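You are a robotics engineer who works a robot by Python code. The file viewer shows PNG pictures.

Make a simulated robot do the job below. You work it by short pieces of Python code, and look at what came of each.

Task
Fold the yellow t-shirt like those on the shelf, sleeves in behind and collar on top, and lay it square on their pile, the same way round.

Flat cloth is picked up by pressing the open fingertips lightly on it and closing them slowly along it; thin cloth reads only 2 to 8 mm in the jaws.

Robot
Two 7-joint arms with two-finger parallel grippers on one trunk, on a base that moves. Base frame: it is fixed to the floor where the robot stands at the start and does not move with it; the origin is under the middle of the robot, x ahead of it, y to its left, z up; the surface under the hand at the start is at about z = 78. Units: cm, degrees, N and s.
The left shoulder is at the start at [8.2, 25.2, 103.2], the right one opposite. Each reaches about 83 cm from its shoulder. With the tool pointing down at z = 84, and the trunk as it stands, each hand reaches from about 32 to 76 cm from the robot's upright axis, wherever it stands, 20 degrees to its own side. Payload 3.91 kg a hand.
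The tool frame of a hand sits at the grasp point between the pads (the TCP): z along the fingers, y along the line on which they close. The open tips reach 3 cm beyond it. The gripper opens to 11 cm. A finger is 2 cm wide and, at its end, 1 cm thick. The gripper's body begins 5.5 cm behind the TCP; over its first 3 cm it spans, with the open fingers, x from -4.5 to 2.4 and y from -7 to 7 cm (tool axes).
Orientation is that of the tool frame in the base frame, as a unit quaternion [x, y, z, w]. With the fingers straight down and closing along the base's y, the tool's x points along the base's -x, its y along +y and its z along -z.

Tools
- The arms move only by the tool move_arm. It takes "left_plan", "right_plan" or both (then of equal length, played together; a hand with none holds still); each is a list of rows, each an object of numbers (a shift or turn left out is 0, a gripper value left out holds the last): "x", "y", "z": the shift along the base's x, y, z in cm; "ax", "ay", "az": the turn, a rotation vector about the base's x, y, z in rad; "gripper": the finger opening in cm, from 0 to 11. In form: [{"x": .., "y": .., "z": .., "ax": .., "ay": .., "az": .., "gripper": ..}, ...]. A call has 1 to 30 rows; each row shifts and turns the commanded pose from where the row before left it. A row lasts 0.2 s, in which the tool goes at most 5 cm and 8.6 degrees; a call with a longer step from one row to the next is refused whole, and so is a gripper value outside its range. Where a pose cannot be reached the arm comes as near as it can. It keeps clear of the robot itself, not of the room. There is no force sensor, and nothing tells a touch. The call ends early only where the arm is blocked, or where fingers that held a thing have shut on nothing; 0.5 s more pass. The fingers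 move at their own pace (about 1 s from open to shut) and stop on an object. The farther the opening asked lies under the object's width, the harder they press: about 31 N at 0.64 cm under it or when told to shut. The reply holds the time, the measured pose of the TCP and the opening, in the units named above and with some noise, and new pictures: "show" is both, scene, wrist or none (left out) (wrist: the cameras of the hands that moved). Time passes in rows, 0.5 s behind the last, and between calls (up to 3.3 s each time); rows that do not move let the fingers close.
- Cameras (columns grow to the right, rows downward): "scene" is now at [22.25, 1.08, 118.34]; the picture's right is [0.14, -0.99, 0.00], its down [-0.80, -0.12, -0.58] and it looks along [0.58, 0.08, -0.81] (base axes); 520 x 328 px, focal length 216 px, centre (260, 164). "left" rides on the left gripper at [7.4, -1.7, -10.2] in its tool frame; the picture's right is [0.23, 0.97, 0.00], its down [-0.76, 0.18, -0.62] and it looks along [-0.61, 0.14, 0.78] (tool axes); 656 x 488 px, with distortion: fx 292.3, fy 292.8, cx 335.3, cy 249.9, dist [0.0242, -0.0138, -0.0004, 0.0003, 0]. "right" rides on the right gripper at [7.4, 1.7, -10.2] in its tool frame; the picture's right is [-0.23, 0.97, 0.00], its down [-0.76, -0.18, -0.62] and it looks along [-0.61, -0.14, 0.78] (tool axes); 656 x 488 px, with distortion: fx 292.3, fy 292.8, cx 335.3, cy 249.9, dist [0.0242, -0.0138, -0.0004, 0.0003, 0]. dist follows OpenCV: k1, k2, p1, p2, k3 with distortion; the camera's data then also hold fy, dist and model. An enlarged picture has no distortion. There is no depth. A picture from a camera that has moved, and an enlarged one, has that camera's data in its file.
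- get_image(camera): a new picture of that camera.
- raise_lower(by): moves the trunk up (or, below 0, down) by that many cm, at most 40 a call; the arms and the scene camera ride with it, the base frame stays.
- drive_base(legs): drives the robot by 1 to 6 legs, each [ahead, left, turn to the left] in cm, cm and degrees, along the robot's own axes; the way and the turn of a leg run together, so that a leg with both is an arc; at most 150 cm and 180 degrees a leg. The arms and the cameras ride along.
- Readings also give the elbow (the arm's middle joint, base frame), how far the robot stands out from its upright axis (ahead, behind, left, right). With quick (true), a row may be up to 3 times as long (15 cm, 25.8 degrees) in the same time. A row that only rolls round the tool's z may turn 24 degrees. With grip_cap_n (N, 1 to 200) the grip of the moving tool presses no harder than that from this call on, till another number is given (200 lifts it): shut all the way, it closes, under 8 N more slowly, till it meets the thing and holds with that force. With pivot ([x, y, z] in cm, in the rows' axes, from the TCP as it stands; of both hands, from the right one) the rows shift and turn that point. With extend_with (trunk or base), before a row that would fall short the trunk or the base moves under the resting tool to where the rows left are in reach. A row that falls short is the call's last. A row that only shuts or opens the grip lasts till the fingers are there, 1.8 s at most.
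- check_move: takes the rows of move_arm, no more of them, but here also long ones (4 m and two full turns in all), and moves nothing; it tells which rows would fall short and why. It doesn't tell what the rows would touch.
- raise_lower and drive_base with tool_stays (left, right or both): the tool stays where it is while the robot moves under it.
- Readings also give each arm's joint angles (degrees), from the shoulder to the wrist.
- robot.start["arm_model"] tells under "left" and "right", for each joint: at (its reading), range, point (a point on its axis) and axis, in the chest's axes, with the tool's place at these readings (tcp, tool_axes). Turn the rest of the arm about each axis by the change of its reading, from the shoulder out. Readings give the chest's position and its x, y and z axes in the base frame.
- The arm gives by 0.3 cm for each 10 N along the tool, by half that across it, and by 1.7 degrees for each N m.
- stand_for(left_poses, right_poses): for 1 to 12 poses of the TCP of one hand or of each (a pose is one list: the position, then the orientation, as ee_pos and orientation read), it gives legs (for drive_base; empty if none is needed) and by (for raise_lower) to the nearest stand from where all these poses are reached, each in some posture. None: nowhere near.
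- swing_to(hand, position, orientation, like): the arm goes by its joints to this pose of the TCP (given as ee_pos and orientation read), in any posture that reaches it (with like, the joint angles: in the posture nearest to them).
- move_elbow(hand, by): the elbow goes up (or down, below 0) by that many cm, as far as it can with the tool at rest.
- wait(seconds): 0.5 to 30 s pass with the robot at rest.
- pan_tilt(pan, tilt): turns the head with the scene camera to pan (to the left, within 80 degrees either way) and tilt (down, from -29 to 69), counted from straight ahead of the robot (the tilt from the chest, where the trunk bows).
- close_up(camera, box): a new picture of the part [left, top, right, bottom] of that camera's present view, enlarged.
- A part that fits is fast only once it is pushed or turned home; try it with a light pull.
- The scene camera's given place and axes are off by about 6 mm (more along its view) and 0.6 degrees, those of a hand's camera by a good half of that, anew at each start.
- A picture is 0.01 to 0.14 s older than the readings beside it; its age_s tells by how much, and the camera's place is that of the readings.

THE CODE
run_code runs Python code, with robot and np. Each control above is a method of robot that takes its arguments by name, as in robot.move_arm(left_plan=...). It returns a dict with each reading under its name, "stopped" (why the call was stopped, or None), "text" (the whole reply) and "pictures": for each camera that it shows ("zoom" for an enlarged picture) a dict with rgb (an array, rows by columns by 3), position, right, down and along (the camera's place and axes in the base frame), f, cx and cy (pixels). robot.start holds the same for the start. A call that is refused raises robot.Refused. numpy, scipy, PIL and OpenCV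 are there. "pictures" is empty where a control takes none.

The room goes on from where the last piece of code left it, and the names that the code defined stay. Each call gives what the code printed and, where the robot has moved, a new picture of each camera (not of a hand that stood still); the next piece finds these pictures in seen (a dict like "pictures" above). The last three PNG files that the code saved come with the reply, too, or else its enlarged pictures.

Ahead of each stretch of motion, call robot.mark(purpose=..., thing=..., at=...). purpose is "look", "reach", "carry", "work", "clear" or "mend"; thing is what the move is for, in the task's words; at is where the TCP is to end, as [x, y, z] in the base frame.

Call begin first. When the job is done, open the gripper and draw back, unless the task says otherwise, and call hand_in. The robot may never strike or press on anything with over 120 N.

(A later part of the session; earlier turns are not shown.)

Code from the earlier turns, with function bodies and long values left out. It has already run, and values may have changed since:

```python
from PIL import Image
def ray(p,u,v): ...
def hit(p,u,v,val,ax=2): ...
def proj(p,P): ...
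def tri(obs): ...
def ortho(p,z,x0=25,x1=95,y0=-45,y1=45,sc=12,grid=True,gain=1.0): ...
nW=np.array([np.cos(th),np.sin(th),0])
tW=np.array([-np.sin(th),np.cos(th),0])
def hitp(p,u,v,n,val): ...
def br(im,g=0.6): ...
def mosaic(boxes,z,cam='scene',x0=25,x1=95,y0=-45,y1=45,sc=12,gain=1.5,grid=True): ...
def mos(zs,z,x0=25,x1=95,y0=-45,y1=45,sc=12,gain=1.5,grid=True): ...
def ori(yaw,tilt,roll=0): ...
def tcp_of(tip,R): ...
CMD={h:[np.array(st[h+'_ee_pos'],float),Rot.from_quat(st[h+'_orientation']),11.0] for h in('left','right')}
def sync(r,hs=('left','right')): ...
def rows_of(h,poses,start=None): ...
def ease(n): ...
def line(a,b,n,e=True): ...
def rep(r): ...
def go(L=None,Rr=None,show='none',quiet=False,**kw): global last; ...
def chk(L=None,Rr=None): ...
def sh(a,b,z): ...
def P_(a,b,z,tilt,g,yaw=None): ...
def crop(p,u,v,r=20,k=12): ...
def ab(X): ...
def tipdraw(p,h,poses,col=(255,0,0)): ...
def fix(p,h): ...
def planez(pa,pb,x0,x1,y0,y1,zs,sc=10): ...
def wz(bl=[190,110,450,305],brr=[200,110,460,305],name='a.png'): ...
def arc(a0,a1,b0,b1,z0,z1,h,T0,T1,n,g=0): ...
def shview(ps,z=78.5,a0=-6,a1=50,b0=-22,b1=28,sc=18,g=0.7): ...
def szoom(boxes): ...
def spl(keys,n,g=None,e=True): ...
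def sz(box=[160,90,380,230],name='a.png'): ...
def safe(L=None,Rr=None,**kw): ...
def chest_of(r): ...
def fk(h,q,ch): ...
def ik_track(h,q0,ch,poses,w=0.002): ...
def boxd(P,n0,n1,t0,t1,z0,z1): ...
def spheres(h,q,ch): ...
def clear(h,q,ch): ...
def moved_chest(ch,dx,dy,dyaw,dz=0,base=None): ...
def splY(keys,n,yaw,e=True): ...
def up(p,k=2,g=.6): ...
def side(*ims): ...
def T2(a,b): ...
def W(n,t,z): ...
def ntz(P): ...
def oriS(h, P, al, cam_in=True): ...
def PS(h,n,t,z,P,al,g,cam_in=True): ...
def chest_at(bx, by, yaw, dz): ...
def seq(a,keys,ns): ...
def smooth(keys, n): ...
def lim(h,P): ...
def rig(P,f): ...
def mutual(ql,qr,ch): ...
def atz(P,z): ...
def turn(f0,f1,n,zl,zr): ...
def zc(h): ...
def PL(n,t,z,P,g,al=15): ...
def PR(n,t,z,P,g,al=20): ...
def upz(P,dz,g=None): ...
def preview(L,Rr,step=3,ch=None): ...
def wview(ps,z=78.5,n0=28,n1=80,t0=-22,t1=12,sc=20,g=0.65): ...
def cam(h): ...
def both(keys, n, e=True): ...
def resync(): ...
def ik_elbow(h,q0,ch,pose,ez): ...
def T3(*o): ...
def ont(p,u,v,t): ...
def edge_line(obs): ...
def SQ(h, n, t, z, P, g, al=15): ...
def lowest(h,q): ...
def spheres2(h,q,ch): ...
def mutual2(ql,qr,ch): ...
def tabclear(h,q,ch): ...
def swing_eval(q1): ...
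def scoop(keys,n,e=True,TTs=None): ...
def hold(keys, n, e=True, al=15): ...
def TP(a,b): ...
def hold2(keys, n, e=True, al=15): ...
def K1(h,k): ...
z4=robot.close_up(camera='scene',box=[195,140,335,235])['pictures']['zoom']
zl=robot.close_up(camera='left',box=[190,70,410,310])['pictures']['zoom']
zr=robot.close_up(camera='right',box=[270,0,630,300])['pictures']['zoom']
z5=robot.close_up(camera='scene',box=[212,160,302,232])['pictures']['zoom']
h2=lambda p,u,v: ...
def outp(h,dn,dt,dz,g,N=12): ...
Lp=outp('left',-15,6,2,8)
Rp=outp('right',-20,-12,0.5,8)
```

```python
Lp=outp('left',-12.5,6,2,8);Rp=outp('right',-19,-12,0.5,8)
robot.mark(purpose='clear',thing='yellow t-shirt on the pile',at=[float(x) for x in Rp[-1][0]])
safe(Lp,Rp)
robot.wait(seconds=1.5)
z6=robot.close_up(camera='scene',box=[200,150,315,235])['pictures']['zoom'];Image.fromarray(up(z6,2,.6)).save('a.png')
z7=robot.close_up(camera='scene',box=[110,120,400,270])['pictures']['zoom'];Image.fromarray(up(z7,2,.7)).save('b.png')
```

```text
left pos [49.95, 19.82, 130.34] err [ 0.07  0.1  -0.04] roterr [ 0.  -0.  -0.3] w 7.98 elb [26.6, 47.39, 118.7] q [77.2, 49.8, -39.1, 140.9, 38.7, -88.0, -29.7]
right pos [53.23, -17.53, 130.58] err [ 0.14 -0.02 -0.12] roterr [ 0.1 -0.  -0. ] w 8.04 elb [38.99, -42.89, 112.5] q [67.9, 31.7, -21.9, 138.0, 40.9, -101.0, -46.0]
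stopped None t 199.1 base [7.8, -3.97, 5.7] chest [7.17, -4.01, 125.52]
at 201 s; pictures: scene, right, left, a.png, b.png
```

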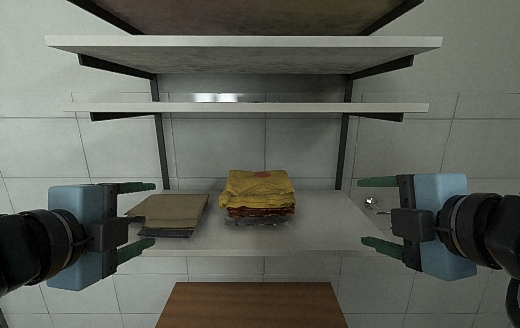

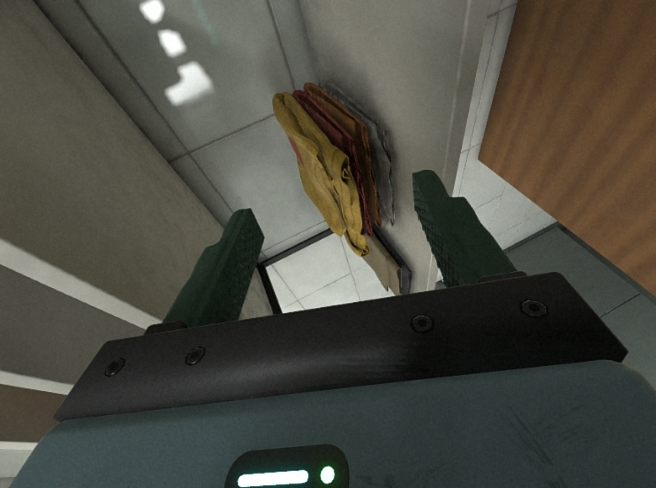

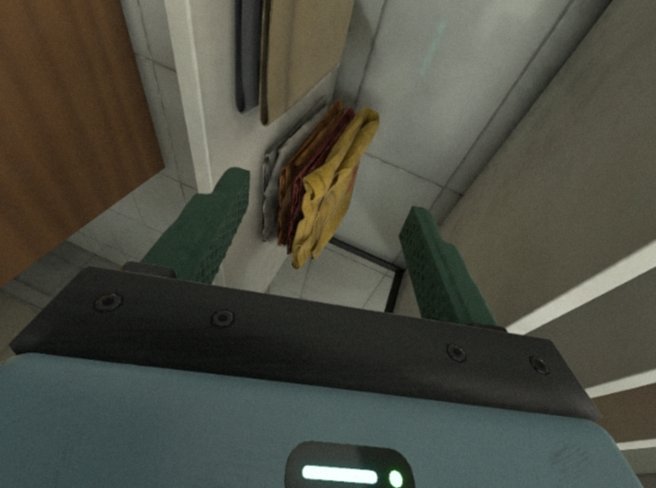

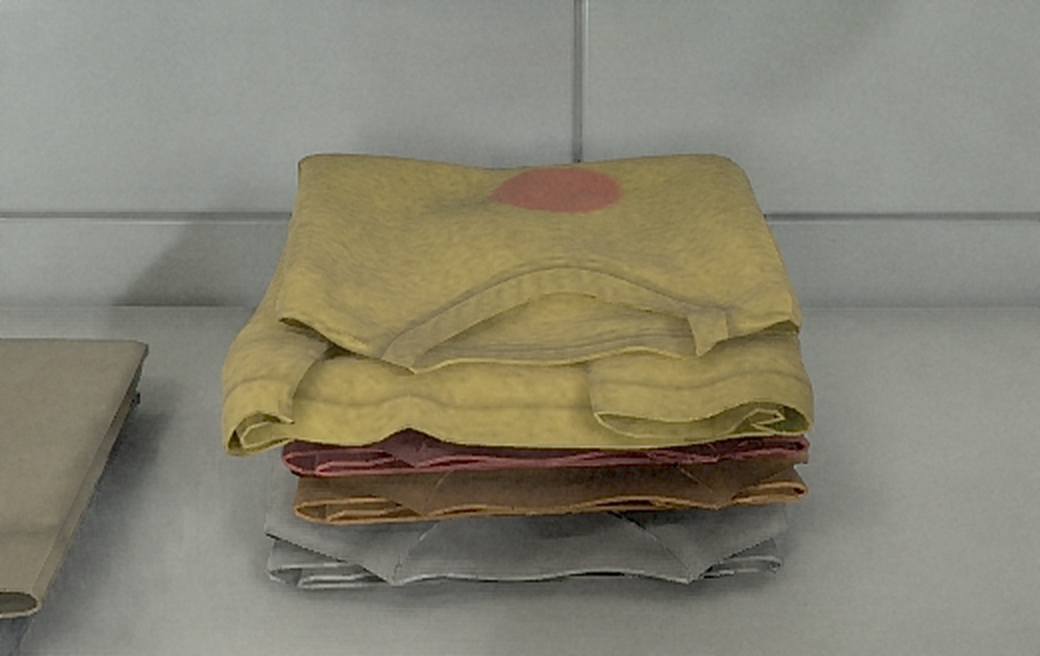

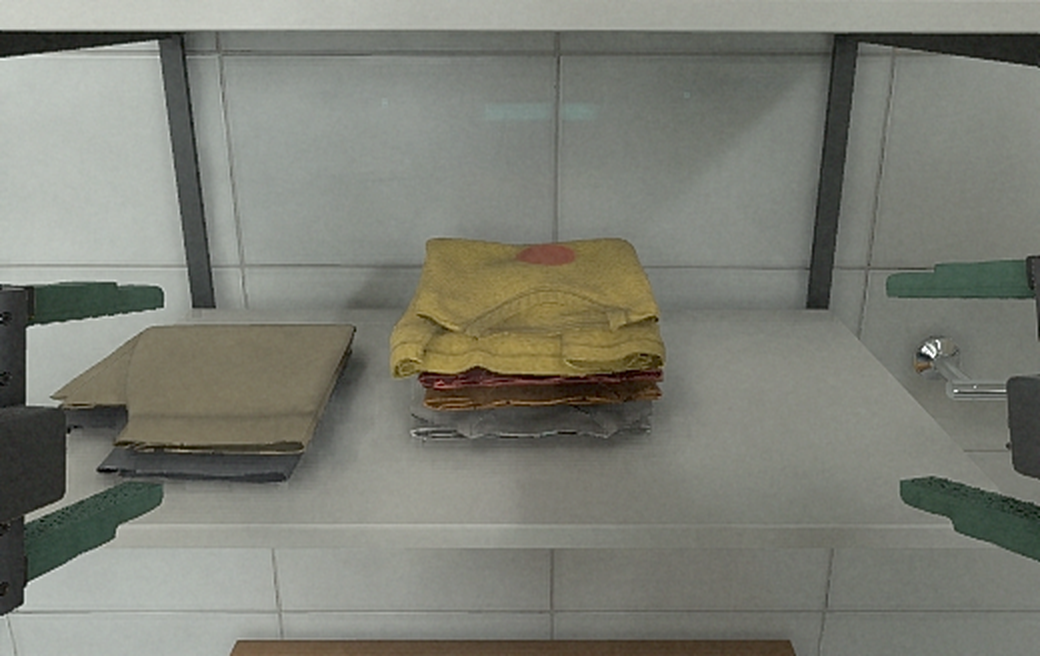

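Request:
hand_in()

```text
Handed in.
```

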